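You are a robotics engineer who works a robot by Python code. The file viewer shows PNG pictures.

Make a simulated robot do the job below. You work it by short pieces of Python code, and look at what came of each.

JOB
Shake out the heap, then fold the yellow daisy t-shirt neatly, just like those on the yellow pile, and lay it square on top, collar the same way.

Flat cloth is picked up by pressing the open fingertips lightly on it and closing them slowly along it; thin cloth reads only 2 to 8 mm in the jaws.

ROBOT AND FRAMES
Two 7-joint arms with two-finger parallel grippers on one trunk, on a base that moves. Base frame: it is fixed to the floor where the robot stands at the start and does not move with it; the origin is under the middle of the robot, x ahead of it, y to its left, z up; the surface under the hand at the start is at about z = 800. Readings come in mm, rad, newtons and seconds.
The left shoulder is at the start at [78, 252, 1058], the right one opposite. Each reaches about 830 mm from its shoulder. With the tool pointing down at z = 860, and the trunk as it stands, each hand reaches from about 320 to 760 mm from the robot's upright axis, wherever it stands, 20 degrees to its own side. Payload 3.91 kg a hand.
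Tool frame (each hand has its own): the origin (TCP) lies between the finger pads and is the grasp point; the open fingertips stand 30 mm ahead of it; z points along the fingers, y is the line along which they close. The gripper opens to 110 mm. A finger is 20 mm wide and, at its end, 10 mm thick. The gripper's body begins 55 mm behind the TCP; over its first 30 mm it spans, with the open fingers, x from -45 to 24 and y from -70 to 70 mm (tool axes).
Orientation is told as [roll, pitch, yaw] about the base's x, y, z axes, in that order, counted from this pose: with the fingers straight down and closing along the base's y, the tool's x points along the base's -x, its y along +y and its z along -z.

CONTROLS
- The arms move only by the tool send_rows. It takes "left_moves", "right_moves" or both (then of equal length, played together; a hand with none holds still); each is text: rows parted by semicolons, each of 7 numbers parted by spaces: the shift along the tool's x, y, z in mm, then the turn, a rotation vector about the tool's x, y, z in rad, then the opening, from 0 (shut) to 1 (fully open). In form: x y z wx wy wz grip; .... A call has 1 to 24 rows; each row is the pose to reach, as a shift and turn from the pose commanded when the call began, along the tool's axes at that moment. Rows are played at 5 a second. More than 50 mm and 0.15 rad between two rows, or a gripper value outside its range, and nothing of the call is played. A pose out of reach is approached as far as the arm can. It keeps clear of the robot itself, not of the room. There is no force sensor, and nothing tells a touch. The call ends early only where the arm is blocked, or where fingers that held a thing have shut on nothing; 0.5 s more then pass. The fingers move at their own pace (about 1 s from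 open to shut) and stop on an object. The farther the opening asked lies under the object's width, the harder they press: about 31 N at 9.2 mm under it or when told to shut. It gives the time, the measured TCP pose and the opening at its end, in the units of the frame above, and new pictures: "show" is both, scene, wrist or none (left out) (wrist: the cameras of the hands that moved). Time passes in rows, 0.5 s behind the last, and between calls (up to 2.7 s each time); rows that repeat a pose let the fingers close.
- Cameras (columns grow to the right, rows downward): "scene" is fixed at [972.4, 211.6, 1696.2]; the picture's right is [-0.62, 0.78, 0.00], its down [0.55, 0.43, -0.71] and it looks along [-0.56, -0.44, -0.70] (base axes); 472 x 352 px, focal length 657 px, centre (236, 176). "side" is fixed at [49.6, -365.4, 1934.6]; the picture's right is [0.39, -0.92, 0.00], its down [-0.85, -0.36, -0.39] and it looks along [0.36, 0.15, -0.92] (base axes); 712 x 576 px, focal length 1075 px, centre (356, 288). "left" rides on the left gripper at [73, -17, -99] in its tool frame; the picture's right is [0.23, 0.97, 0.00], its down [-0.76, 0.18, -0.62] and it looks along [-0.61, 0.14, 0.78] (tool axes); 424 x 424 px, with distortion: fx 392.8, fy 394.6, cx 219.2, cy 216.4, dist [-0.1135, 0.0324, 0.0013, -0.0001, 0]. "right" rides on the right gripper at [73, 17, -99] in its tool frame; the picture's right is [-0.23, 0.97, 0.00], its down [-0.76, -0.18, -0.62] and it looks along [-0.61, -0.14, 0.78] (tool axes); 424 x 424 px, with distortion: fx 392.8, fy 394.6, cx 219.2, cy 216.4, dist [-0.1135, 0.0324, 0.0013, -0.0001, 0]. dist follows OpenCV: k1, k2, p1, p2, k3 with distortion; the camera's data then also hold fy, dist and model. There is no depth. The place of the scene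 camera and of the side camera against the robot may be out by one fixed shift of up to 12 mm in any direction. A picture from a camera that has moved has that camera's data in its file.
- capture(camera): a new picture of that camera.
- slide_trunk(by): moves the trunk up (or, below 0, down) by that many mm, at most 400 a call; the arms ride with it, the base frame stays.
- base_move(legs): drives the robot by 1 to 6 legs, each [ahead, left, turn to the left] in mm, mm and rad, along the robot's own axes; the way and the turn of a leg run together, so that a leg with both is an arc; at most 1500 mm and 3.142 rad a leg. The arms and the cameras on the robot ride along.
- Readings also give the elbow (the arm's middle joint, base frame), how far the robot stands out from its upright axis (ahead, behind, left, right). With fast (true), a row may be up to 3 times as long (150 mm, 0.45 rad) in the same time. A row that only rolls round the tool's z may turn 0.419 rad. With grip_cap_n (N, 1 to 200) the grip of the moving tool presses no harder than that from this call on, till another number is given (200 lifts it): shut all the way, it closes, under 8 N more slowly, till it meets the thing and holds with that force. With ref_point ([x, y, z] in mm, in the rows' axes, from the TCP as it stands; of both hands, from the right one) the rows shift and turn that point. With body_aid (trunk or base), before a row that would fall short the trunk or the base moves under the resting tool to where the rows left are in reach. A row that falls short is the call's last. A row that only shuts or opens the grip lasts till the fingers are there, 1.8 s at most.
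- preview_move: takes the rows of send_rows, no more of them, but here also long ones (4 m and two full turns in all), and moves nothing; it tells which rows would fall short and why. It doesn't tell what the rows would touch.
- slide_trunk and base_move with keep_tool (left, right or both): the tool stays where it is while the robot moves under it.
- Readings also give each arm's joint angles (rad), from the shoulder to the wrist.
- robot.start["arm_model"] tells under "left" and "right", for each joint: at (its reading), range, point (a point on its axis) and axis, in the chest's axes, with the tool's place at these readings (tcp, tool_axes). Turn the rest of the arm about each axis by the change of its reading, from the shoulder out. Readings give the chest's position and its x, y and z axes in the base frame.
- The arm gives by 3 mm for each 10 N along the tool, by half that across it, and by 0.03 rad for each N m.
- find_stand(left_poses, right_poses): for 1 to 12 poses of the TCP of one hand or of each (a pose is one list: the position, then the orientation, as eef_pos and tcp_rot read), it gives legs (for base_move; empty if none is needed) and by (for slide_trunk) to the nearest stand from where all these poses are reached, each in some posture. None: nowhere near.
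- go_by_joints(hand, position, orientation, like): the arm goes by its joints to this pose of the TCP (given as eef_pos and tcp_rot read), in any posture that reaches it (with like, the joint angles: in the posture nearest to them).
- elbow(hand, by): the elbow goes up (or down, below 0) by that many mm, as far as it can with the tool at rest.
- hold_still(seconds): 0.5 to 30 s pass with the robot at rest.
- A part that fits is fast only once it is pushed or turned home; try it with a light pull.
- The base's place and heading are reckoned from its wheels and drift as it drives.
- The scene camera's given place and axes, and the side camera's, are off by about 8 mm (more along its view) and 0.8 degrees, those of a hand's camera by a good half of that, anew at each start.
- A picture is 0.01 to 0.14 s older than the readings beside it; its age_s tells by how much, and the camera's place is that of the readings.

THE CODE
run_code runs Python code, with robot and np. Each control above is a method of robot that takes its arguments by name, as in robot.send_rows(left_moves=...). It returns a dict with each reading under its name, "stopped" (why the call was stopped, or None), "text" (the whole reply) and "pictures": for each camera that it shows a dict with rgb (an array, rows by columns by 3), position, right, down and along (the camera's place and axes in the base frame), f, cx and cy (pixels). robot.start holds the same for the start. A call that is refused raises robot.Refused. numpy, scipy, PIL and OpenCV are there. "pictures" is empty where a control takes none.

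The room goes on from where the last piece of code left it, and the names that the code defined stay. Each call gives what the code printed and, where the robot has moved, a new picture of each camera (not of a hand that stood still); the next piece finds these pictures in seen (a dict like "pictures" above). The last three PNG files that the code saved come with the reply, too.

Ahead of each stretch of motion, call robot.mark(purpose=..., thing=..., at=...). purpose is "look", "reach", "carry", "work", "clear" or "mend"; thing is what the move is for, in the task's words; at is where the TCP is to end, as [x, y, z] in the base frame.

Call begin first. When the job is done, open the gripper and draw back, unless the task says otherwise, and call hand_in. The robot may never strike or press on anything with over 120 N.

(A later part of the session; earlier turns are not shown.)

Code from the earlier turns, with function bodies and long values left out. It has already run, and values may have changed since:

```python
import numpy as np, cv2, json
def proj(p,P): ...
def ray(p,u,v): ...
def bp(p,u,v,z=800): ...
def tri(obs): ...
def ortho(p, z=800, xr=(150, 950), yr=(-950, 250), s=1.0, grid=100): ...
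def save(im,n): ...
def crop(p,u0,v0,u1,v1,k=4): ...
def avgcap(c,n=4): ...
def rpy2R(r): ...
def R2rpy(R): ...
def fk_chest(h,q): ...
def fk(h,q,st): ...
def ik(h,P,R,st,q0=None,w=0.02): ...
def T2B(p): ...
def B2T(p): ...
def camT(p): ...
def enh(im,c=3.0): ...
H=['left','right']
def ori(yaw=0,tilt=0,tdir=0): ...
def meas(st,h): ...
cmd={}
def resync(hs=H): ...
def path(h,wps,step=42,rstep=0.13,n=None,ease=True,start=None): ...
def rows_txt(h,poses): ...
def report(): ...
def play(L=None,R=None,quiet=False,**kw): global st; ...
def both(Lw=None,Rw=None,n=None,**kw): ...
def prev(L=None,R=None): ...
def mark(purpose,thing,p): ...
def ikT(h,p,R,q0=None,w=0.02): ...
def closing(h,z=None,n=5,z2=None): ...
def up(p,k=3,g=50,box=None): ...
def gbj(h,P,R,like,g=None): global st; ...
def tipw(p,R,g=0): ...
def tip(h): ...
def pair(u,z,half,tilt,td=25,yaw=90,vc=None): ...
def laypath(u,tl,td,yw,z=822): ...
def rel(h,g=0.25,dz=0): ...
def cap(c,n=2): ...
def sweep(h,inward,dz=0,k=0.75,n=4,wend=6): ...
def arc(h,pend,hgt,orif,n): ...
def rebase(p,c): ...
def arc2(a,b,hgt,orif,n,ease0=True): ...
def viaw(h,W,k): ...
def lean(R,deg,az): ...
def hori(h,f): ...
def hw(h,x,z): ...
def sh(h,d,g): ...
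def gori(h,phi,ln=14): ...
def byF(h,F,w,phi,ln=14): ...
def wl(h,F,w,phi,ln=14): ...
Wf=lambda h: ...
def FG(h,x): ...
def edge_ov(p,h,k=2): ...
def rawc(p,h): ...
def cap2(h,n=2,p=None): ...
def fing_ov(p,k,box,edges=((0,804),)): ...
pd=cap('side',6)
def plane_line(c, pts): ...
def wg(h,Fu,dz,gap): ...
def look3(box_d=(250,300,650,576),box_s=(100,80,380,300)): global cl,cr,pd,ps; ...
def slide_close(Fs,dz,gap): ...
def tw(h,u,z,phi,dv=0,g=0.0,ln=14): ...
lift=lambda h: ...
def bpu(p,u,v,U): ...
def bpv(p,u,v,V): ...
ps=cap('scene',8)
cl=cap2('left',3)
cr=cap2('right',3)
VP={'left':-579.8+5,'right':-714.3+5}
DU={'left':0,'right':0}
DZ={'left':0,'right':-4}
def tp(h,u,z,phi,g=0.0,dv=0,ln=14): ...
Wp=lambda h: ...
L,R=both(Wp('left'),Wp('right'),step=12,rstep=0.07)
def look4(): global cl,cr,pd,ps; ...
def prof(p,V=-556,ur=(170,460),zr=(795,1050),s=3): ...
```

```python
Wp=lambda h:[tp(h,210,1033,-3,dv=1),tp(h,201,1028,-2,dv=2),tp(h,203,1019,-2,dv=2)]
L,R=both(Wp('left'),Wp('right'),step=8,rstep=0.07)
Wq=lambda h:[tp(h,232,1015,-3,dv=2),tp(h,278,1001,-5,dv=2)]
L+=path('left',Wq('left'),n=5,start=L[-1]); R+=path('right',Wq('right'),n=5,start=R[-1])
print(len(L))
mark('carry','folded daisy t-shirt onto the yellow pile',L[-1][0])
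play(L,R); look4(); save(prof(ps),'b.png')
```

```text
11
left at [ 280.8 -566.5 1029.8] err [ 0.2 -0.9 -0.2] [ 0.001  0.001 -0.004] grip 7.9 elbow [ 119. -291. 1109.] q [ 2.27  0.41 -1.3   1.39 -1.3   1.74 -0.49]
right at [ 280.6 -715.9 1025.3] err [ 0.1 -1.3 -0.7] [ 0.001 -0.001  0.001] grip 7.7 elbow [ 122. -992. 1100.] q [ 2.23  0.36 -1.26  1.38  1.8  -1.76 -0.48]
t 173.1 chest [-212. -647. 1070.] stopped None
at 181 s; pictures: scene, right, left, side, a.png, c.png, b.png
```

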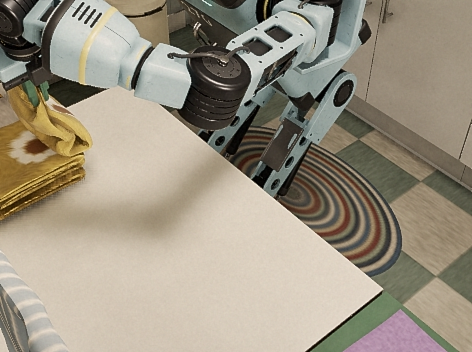

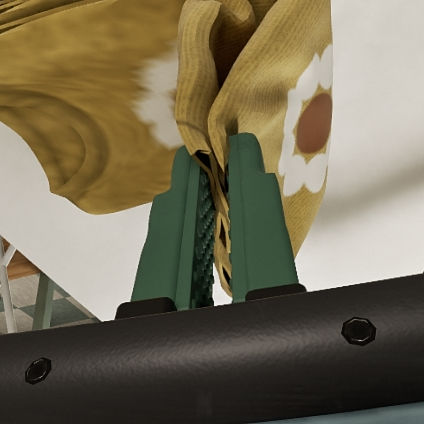

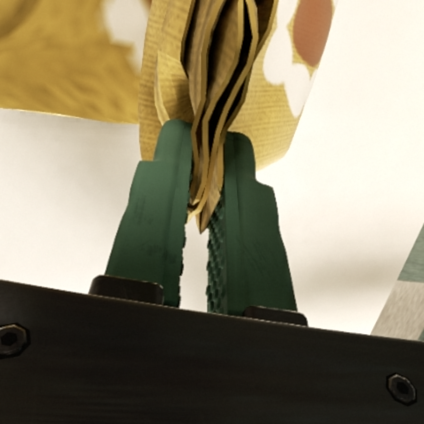

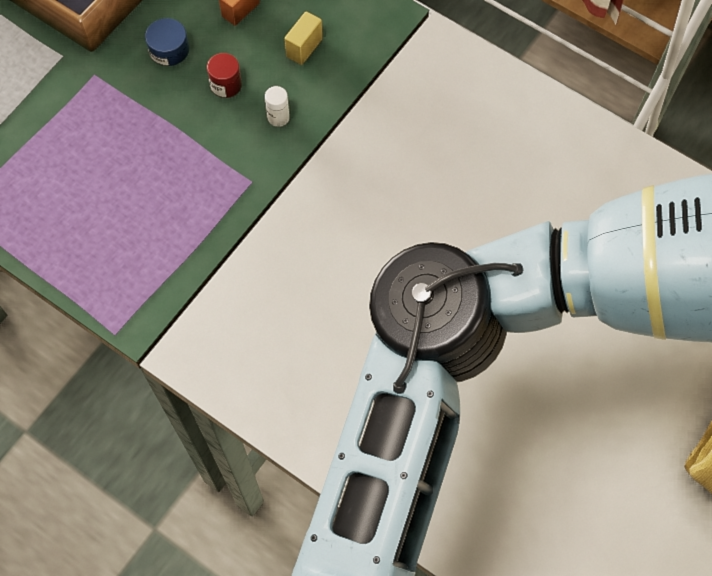

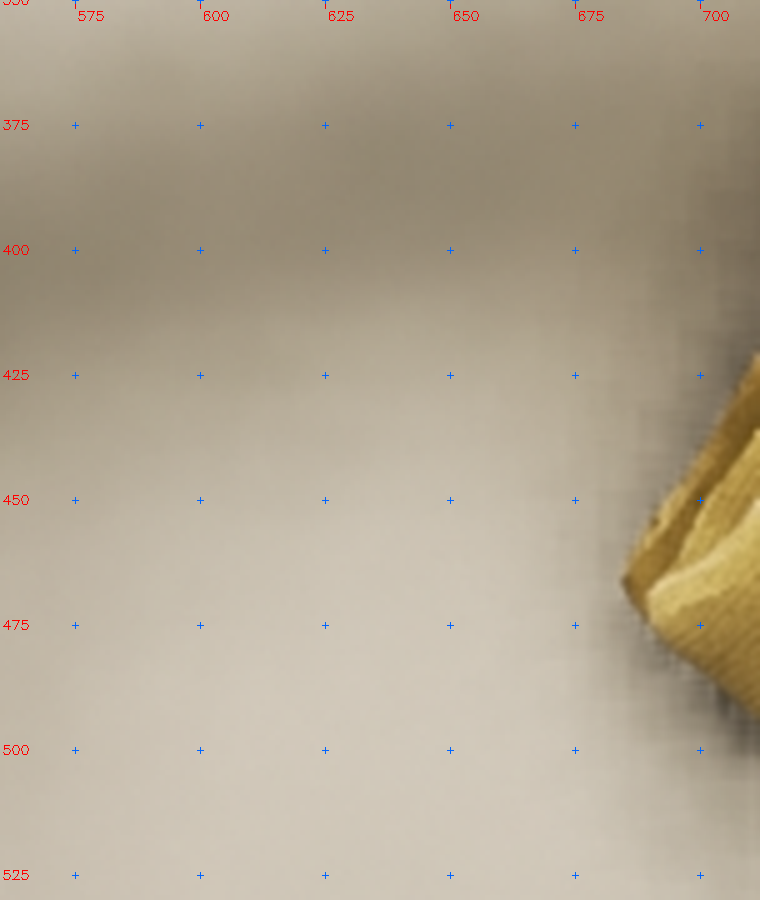

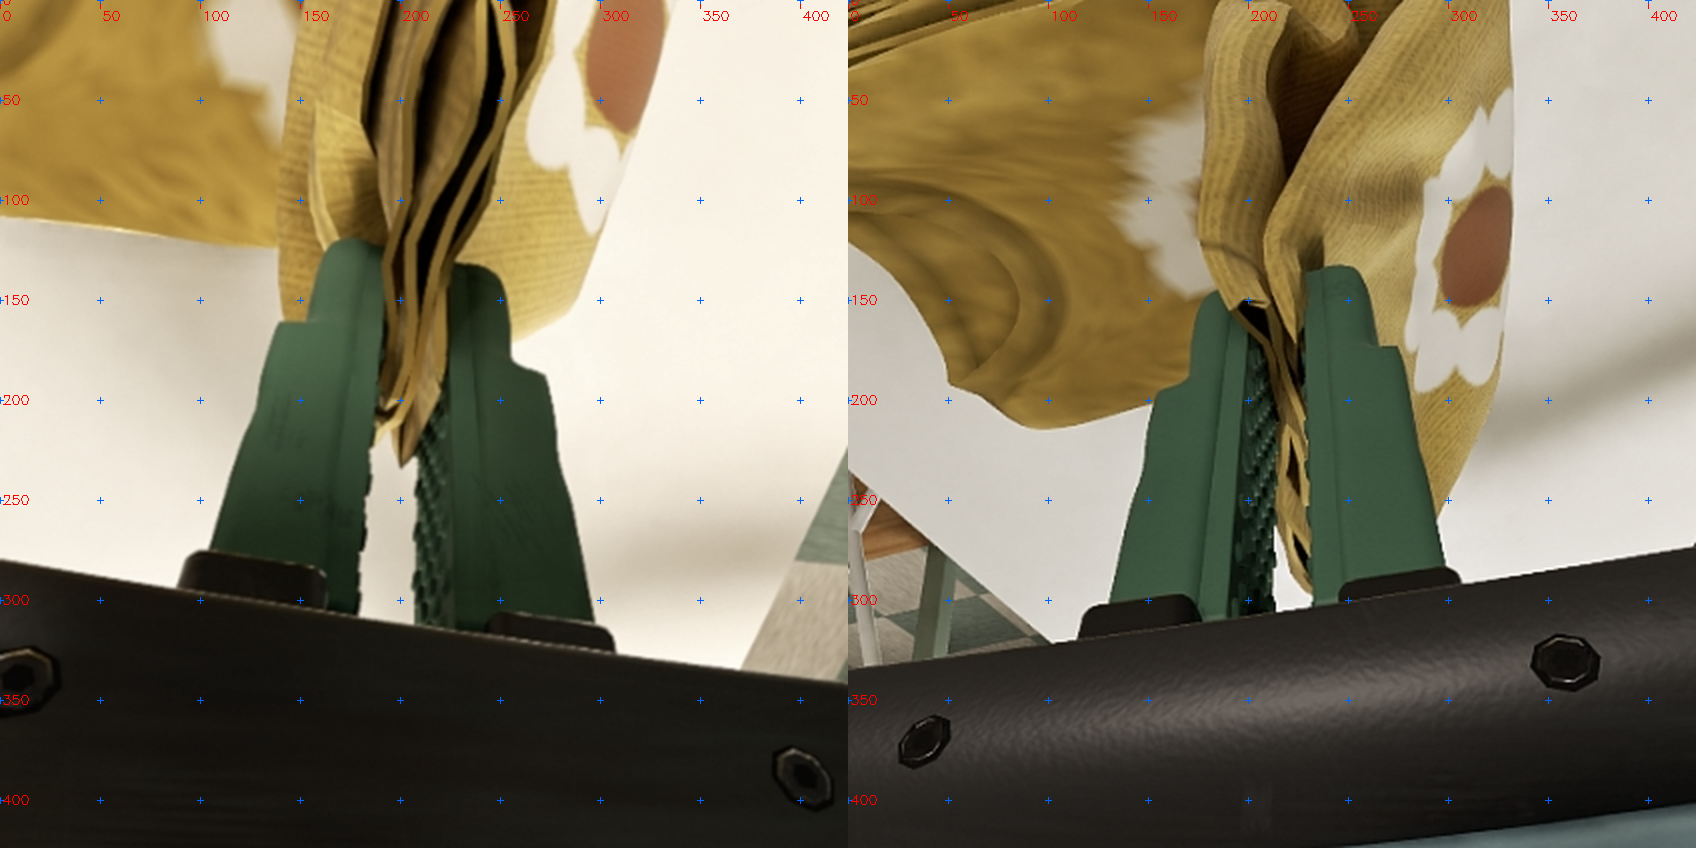

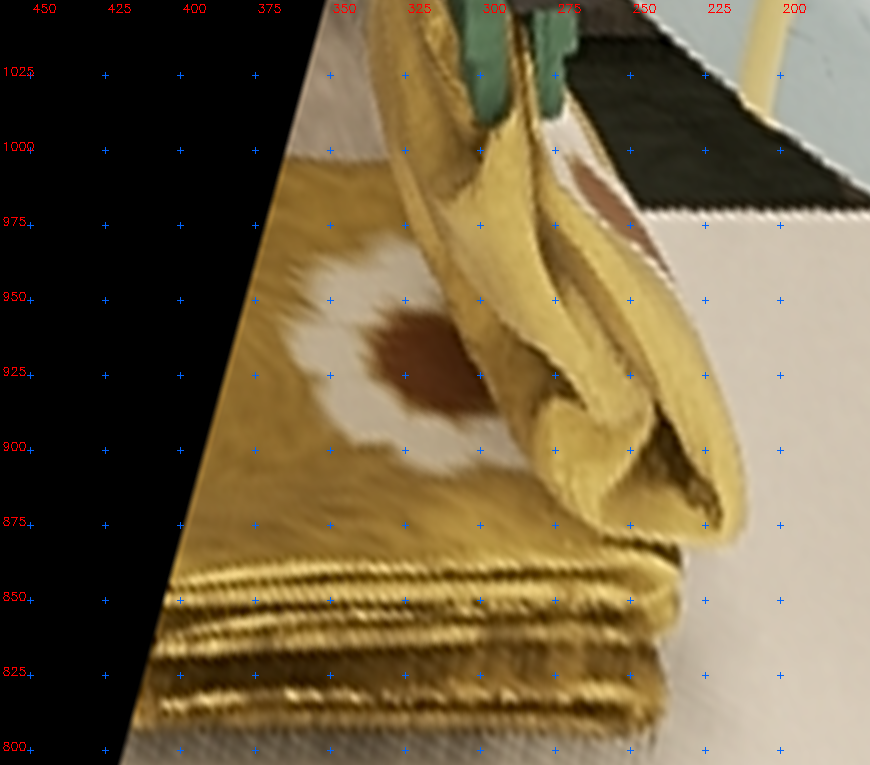

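```python
Wq=lambda h:[tp(h,316,992,-6,dv=2),tp(h,349,964,-8,dv=2)]
L,R=both(Wq('left'),Wq('right'),step=16)
mark('carry','folded daisy t-shirt onto the yellow pile',L[-1][0])
play(L,R); look4(); save(prof(ps),'b.png')
```

```text
left at [ 353.6 -566.1  992.4] err [ 0.6 -0.6 -0.4] [ 0.001 -0.001  0.002] grip 7.9 elbow [ 134. -348. 1098.] q [ 2.23  0.23 -1.34  0.94 -1.36  1.76 -0.78]
right at [ 353.4 -715.8  988.7] err [ 0.4 -1.3 -0.1] [-0.    -0.008  0.003] grip 7.7 elbow [ 135. -934. 1091.] q [ 2.21  0.19 -1.29  0.92  1.72 -1.78 -0.77]
t 183.6 chest [-212. -647. 1070.] stopped None
at 184 s; pictures: scene, right, left, side, a.png, c.png, b.png
```

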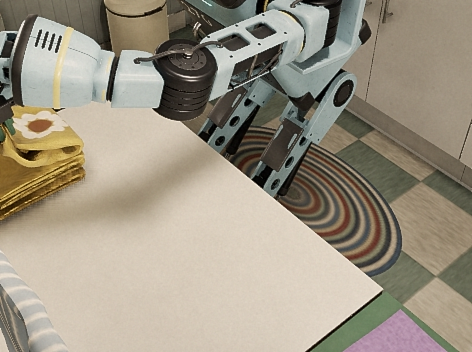

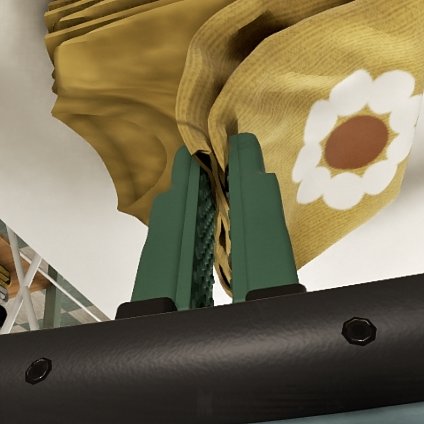

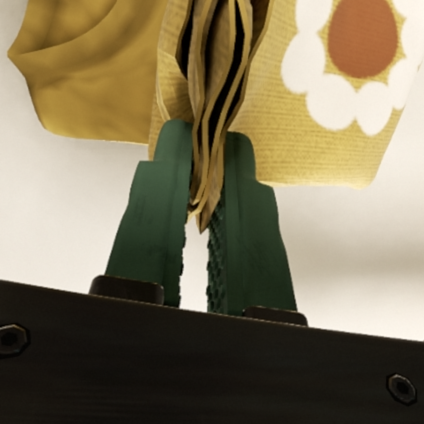

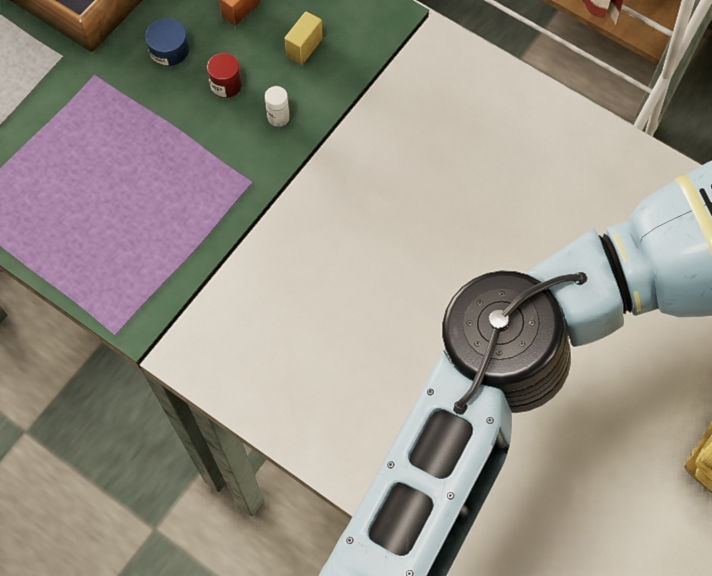

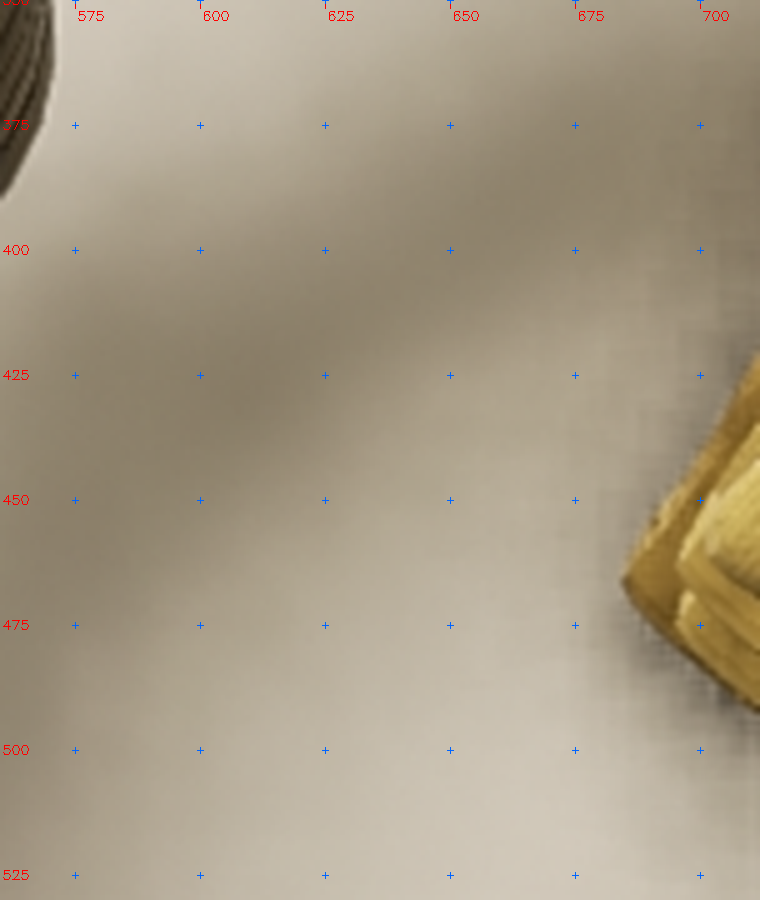

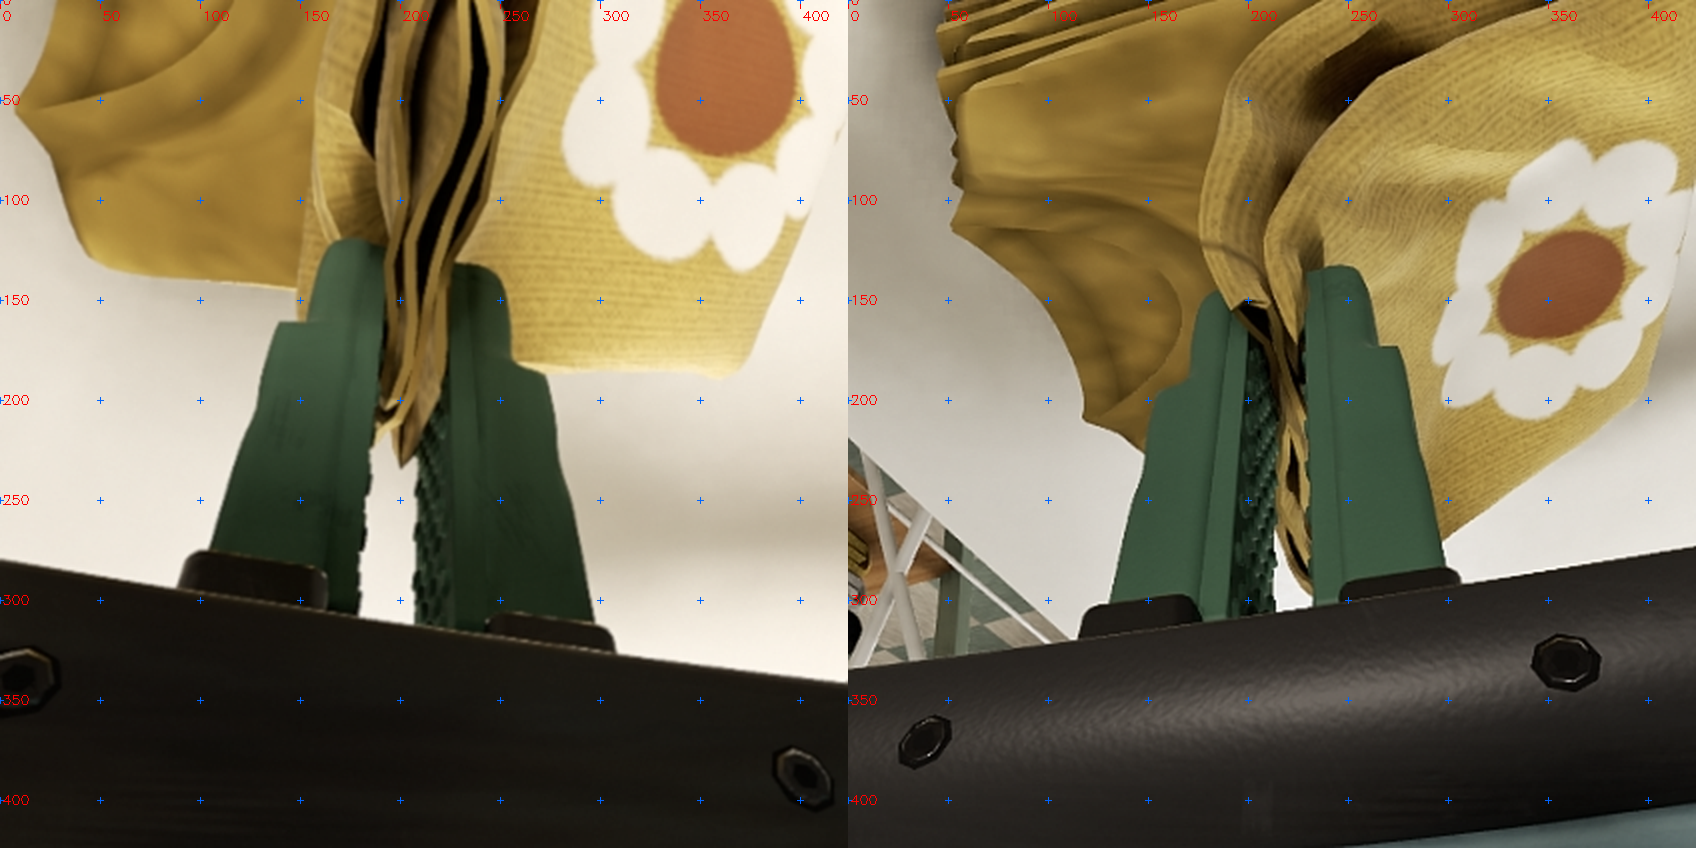

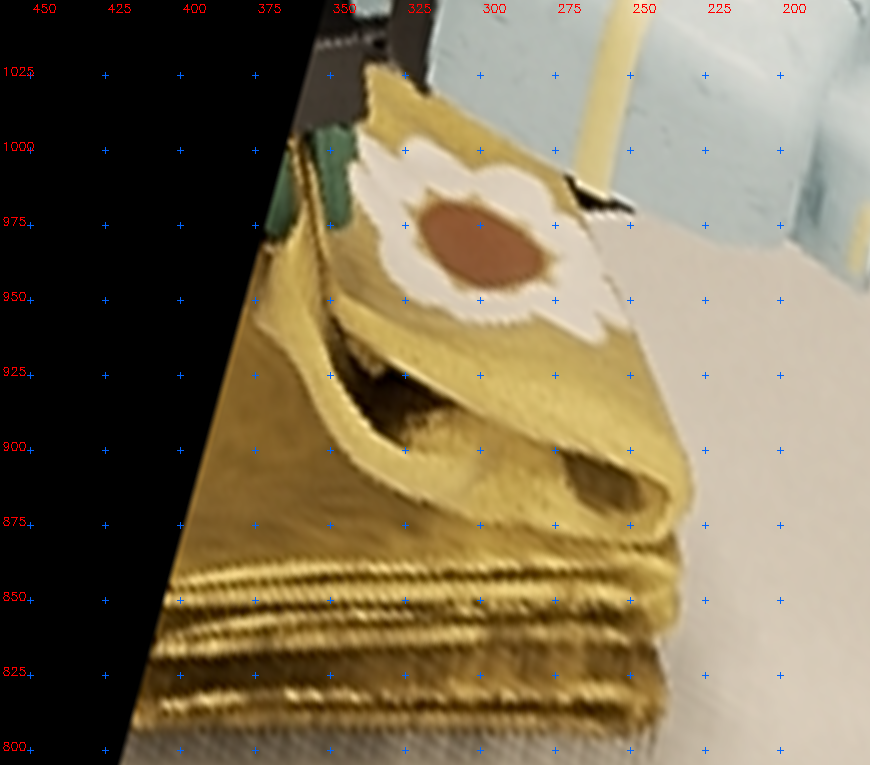

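```python
def blob(p,box=None):
    im=p['rgb'].astype(float); r,g,b=im[...,0],im[...,1],im[...,2]
    m=((r>1.42*g)&(r>90)&(b>0.33*g)).astype(np.uint8)
    if box: mm=np.zeros_like(m); mm[box[1]:box[3],box[0]:box[2]]=1; m*=mm
    n,lab,s,c=cv2.connectedComponentsWithStats(m)
    i=1+np.argmax(s[1:,4]); return c[i]+0.5,s[i]
bs=blob(ps,(0,100,90,170)); br=blob(cr,(250,50,424,250)); bl=blob(cl,(280,0,424,150)); print(bs,br,bl)
print('scene+right',tri([(ps,*bs[0]),(cr,*br[0])]))
print('left+right',tri([(cl,362,30),(cr,*br[0])]))
print('pile in R',[bp(cr,u,v,855).round(1) for u,v in [(51,113),(118,209),(57,48),(130,25),(200,2)]])
print('pile in L',[bp(cl,u,v,855).round(1) for u,v in [(7,55),(47,131),(100,139),(148,144)]])
for z in (875,885): print('packet L',z,[bp(cl,u,v,z).round(1) for u,v in [(365,188),(385,150),(405,105),(424,62)]], 'R',[bp(cr,u,v,z).round(1) for u,v in [(398,197),(412,150),(424,95)]])
save(np.hstack([ortho(cl,880,(180,480),(-780,-480),2.5,50),ortho(cr,880,(180,480),(-780,-480),2.5,50)]),'a.png')
save(up(ps,8,20,box=(0,90,120,230)),'b.png')
```

```text
(array([ 39.56060606, 125.68686869]), array([ 28, 120,  23,  12, 198], dtype=int32)) (array([356.45834986, 142.9585482 ]), array([ 325,  116,   63,   53, 2521], dtype=int32)) (array([362.76542517,  37.45916536]), array([ 328,    0,   69,   78, 4457], dtype=int32))
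scene+right (array([ 271.62560305, -637.92141348,  901.37706115]), [array([ 0.6, -0.6]), array([-2.8,  0. ])])
left+right (array([ 268.12502249, -631.44054267,  895.25083973]), [array([2.1, 0.7]), array([-1.8, -0.2])])
pile in R [array([ 440.8, -688.2,  855. ]), array([ 439.2, -592. ,  855. ]), array([ 417.3, -723.6,  855. ]), array([ 376.3, -722.6,  855. ]), array([ 337.9, -723. ,  855. ])]
pile in L [array([ 443.7, -578.2,  855. ]), array([ 420. , -539.9,  855. ]), array([ 389.5, -540.2,  855. ]), array([ 361. , -541.9,  855. ])]
packet L 875 [array([ 218.5, -543.9,  875. ]), array([ 214.8, -571.3,  875. ]), array([ 213. , -601.2,  875. ]), array([ 211.2, -628.2,  875. ])] R [array([ 215.5, -531.8,  875. ]), array([ 212.2, -585.9,  875. ]), array([ 211.9, -635.7,  875. ])]
packet L 885 [array([ 225.9, -546.9,  885. ]), array([ 222.3, -573. ,  885. ]), array([ 220.6, -601.5,  885. ]), array([ 218.9, -627.2,  885. ])] R [array([ 222.5, -546.5,  885. ]), array([ 219.3, -597.7,  885. ]), array([ 219.1, -644.8,  885. ])]
at 184 s; pictures: a.png, b.png
```

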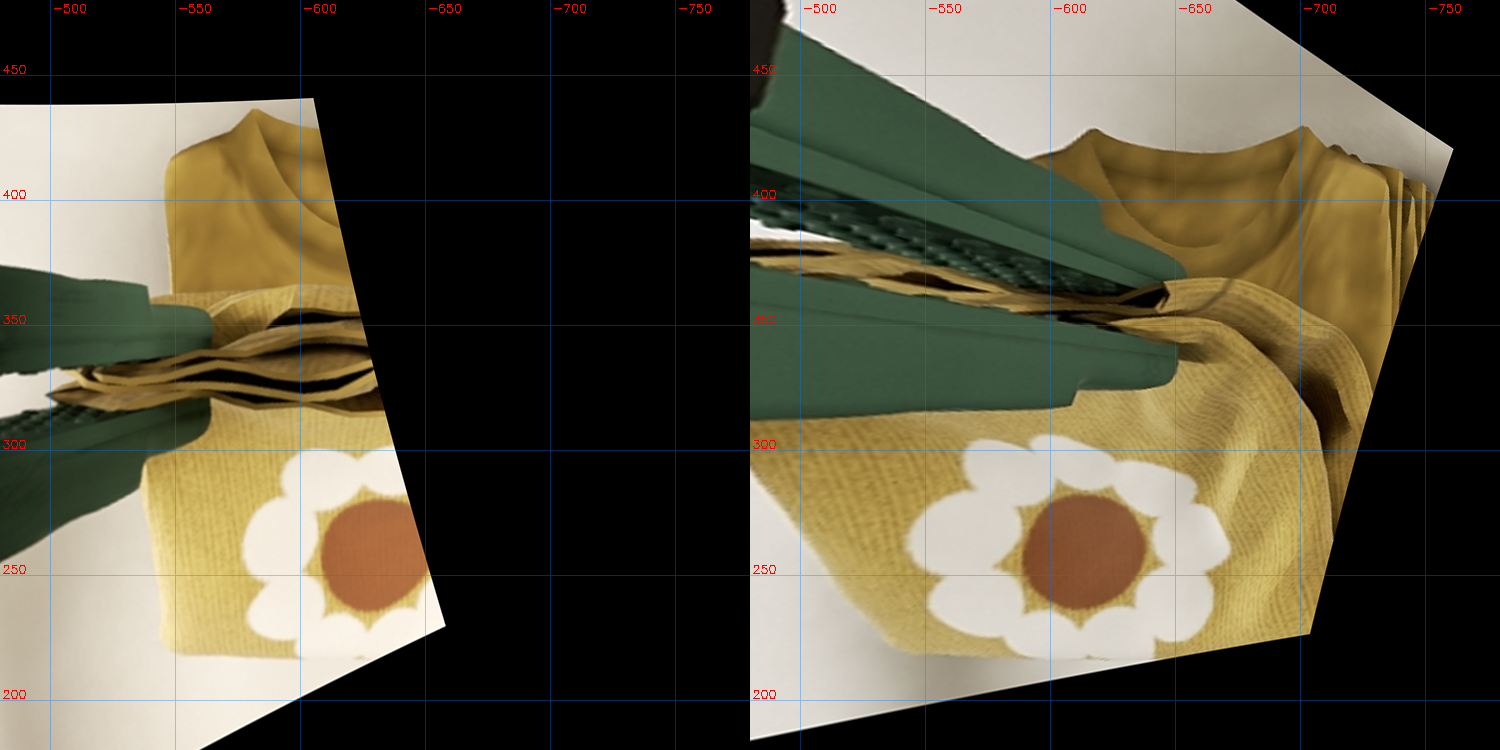

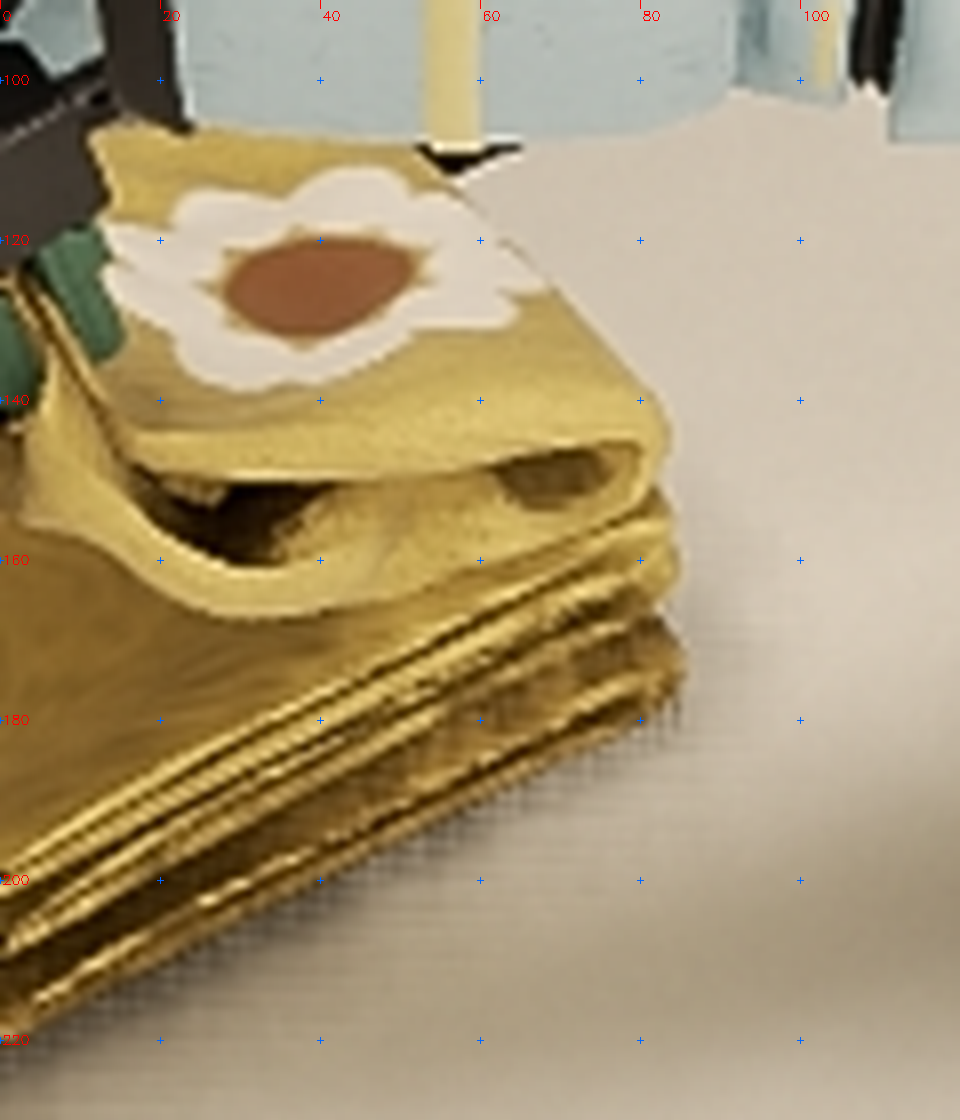

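```python
Wq=lambda h:[tp(h,374,932,-8,dv=1.5),tp(h,386,900,-8,dv=1),tp(h,389,882,-8,dv=1)]
L,R=both(Wq('left'),Wq('right'),step=15)
a={h+'_moves':rows_txt(h,x) for h,x in zip(H,[L,R])}
t=robot.preview_move(**a)['text']; print(t)
if t.startswith('every row'):
    mark('carry','folded daisy t-shirt onto the yellow pile',L[-1][0])
    play(L,R); look4(); save(prof(ps),'b.png')
    save(np.hstack([ortho(cl,878,(180,480),(-780,-480),2.5,50),ortho(cr,878,(180,480),(-780,-480),2.5,50)]),'a.png')
```

```text
every row is in reach
left at [ 394.  -567.7  913. ] err [ 0.9 -1.1  2.2] [-0.001  0.001  0.001] grip 8.2 elbow [ 140. -394. 1066.] q [ 2.14  0.1  -1.39  0.62 -1.43  1.67 -1.  ]
right at [ 393.3 -716.8  907.8] err [ 0.2 -1.2  1. ] [ 0.004 -0.001  0.002] grip 7.7 elbow [ 137. -887. 1060.] q [ 2.12  0.04 -1.31  0.58  1.63 -1.68 -1.01]
t 185.5 chest [-212. -647. 1070.] stopped None
at 188 s; pictures: scene, right, left, side, c.png, b.png, a.png
```

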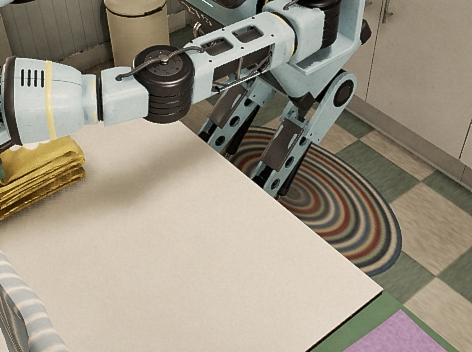

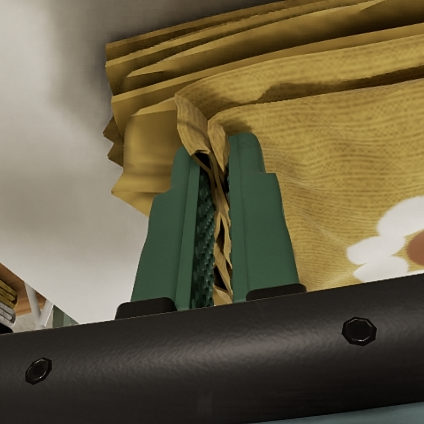

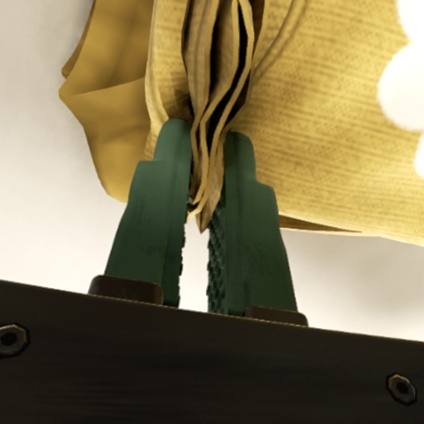

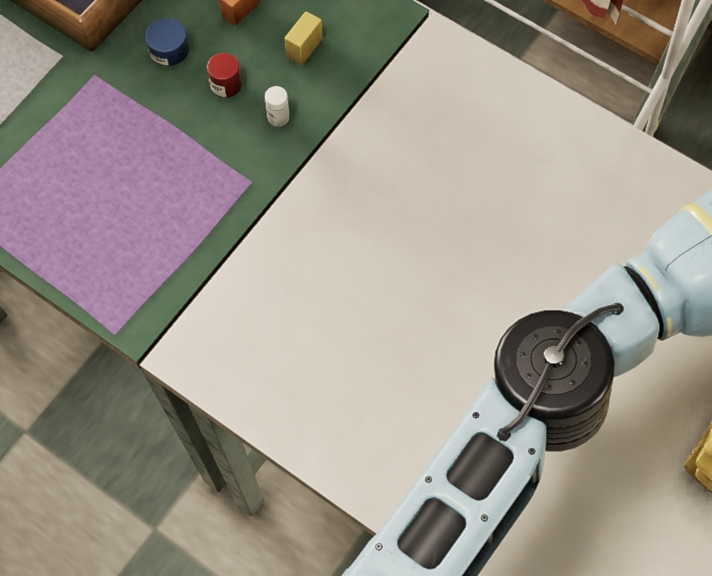

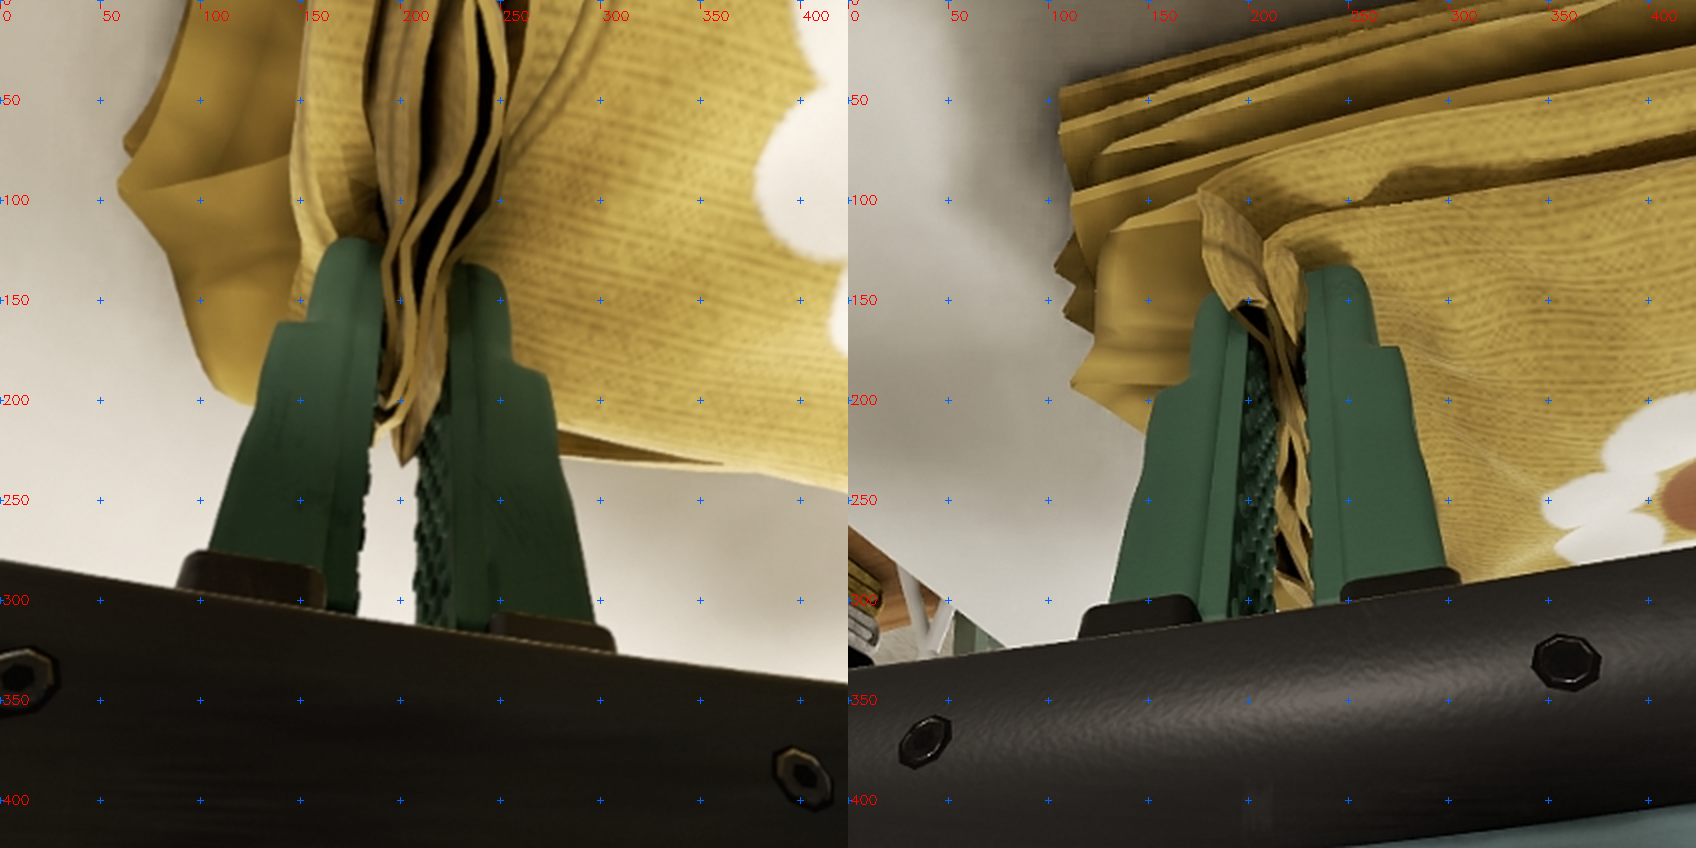

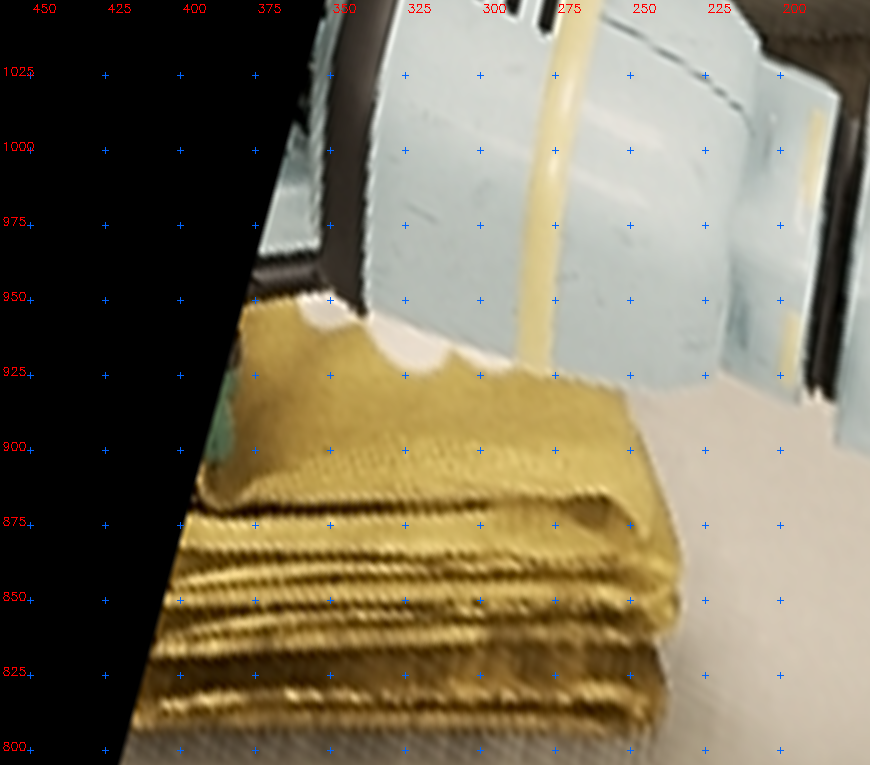

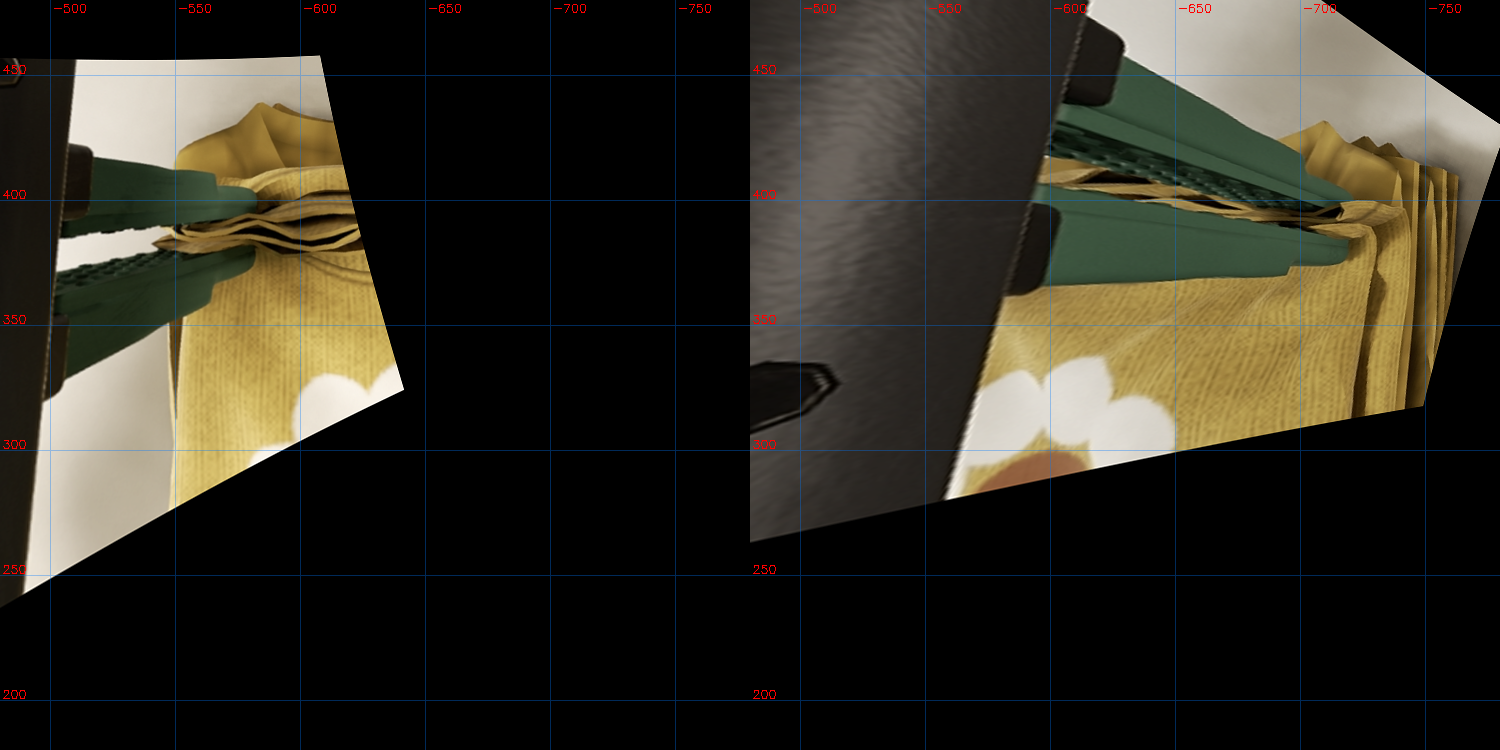

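```python
G0={h:tip(h)+cmd[h][1][:,1]*4.0 for h in H}
print(G0)
def byG(h,G,w,phi,ln=14):
    R_=gori(h,phi,ln); return tipw(np.asarray(G,float)-R_[:,1]*w/2,R_,w/110)
out={}
for h in H:
    dz=2.5 if h=='left' else 1.5
    out[h]=[byG(h,G0[h]+[0,0,dz+e],w,phi) for w,phi,e in [(14,-6,0),(24,-3,0.5),(36,0,1),(48,3,1.5),(60,5,2),(68,6,2.5)]]
mark('clear','folded daisy t-shirt on the yellow pile',out['left'][-1][0])
play(out['left'],out['right']); look4(); save(prof(ps),'b.png')
save(np.hstack([ortho(cl,878,(180,480),(-780,-480),2.5,50),ortho(cr,878,(180,480),(-780,-480),2.5,50)]),'a.png')
```

```text
{'left': array([ 385.03892773, -573.8       ,  882.5566924 ]), 'right': array([ 385.03892773, -708.3       ,  878.5566924 ])}
left at [ 416.3 -567.6  920.1] err [ 0.5 -1.1  0. ] [ 0.002 -0.     0.001] grip 67.7 elbow [ 138. -358. 1066.] q [ 2.14  0.2  -1.41  0.87 -1.54  1.47 -0.92]
right at [ 416.5 -717.   915.1] err [ 0.7 -1.4  0. ] [-0.     0.002  0.003] grip 68.2 elbow [ 137. -925. 1062.] q [ 2.13  0.16 -1.39  0.83  1.57 -1.47 -0.93]
t 189.0 chest [-212. -647. 1069.] stopped None
at 189 s; pictures: scene, right, left, side, c.png, b.png, a.png
```

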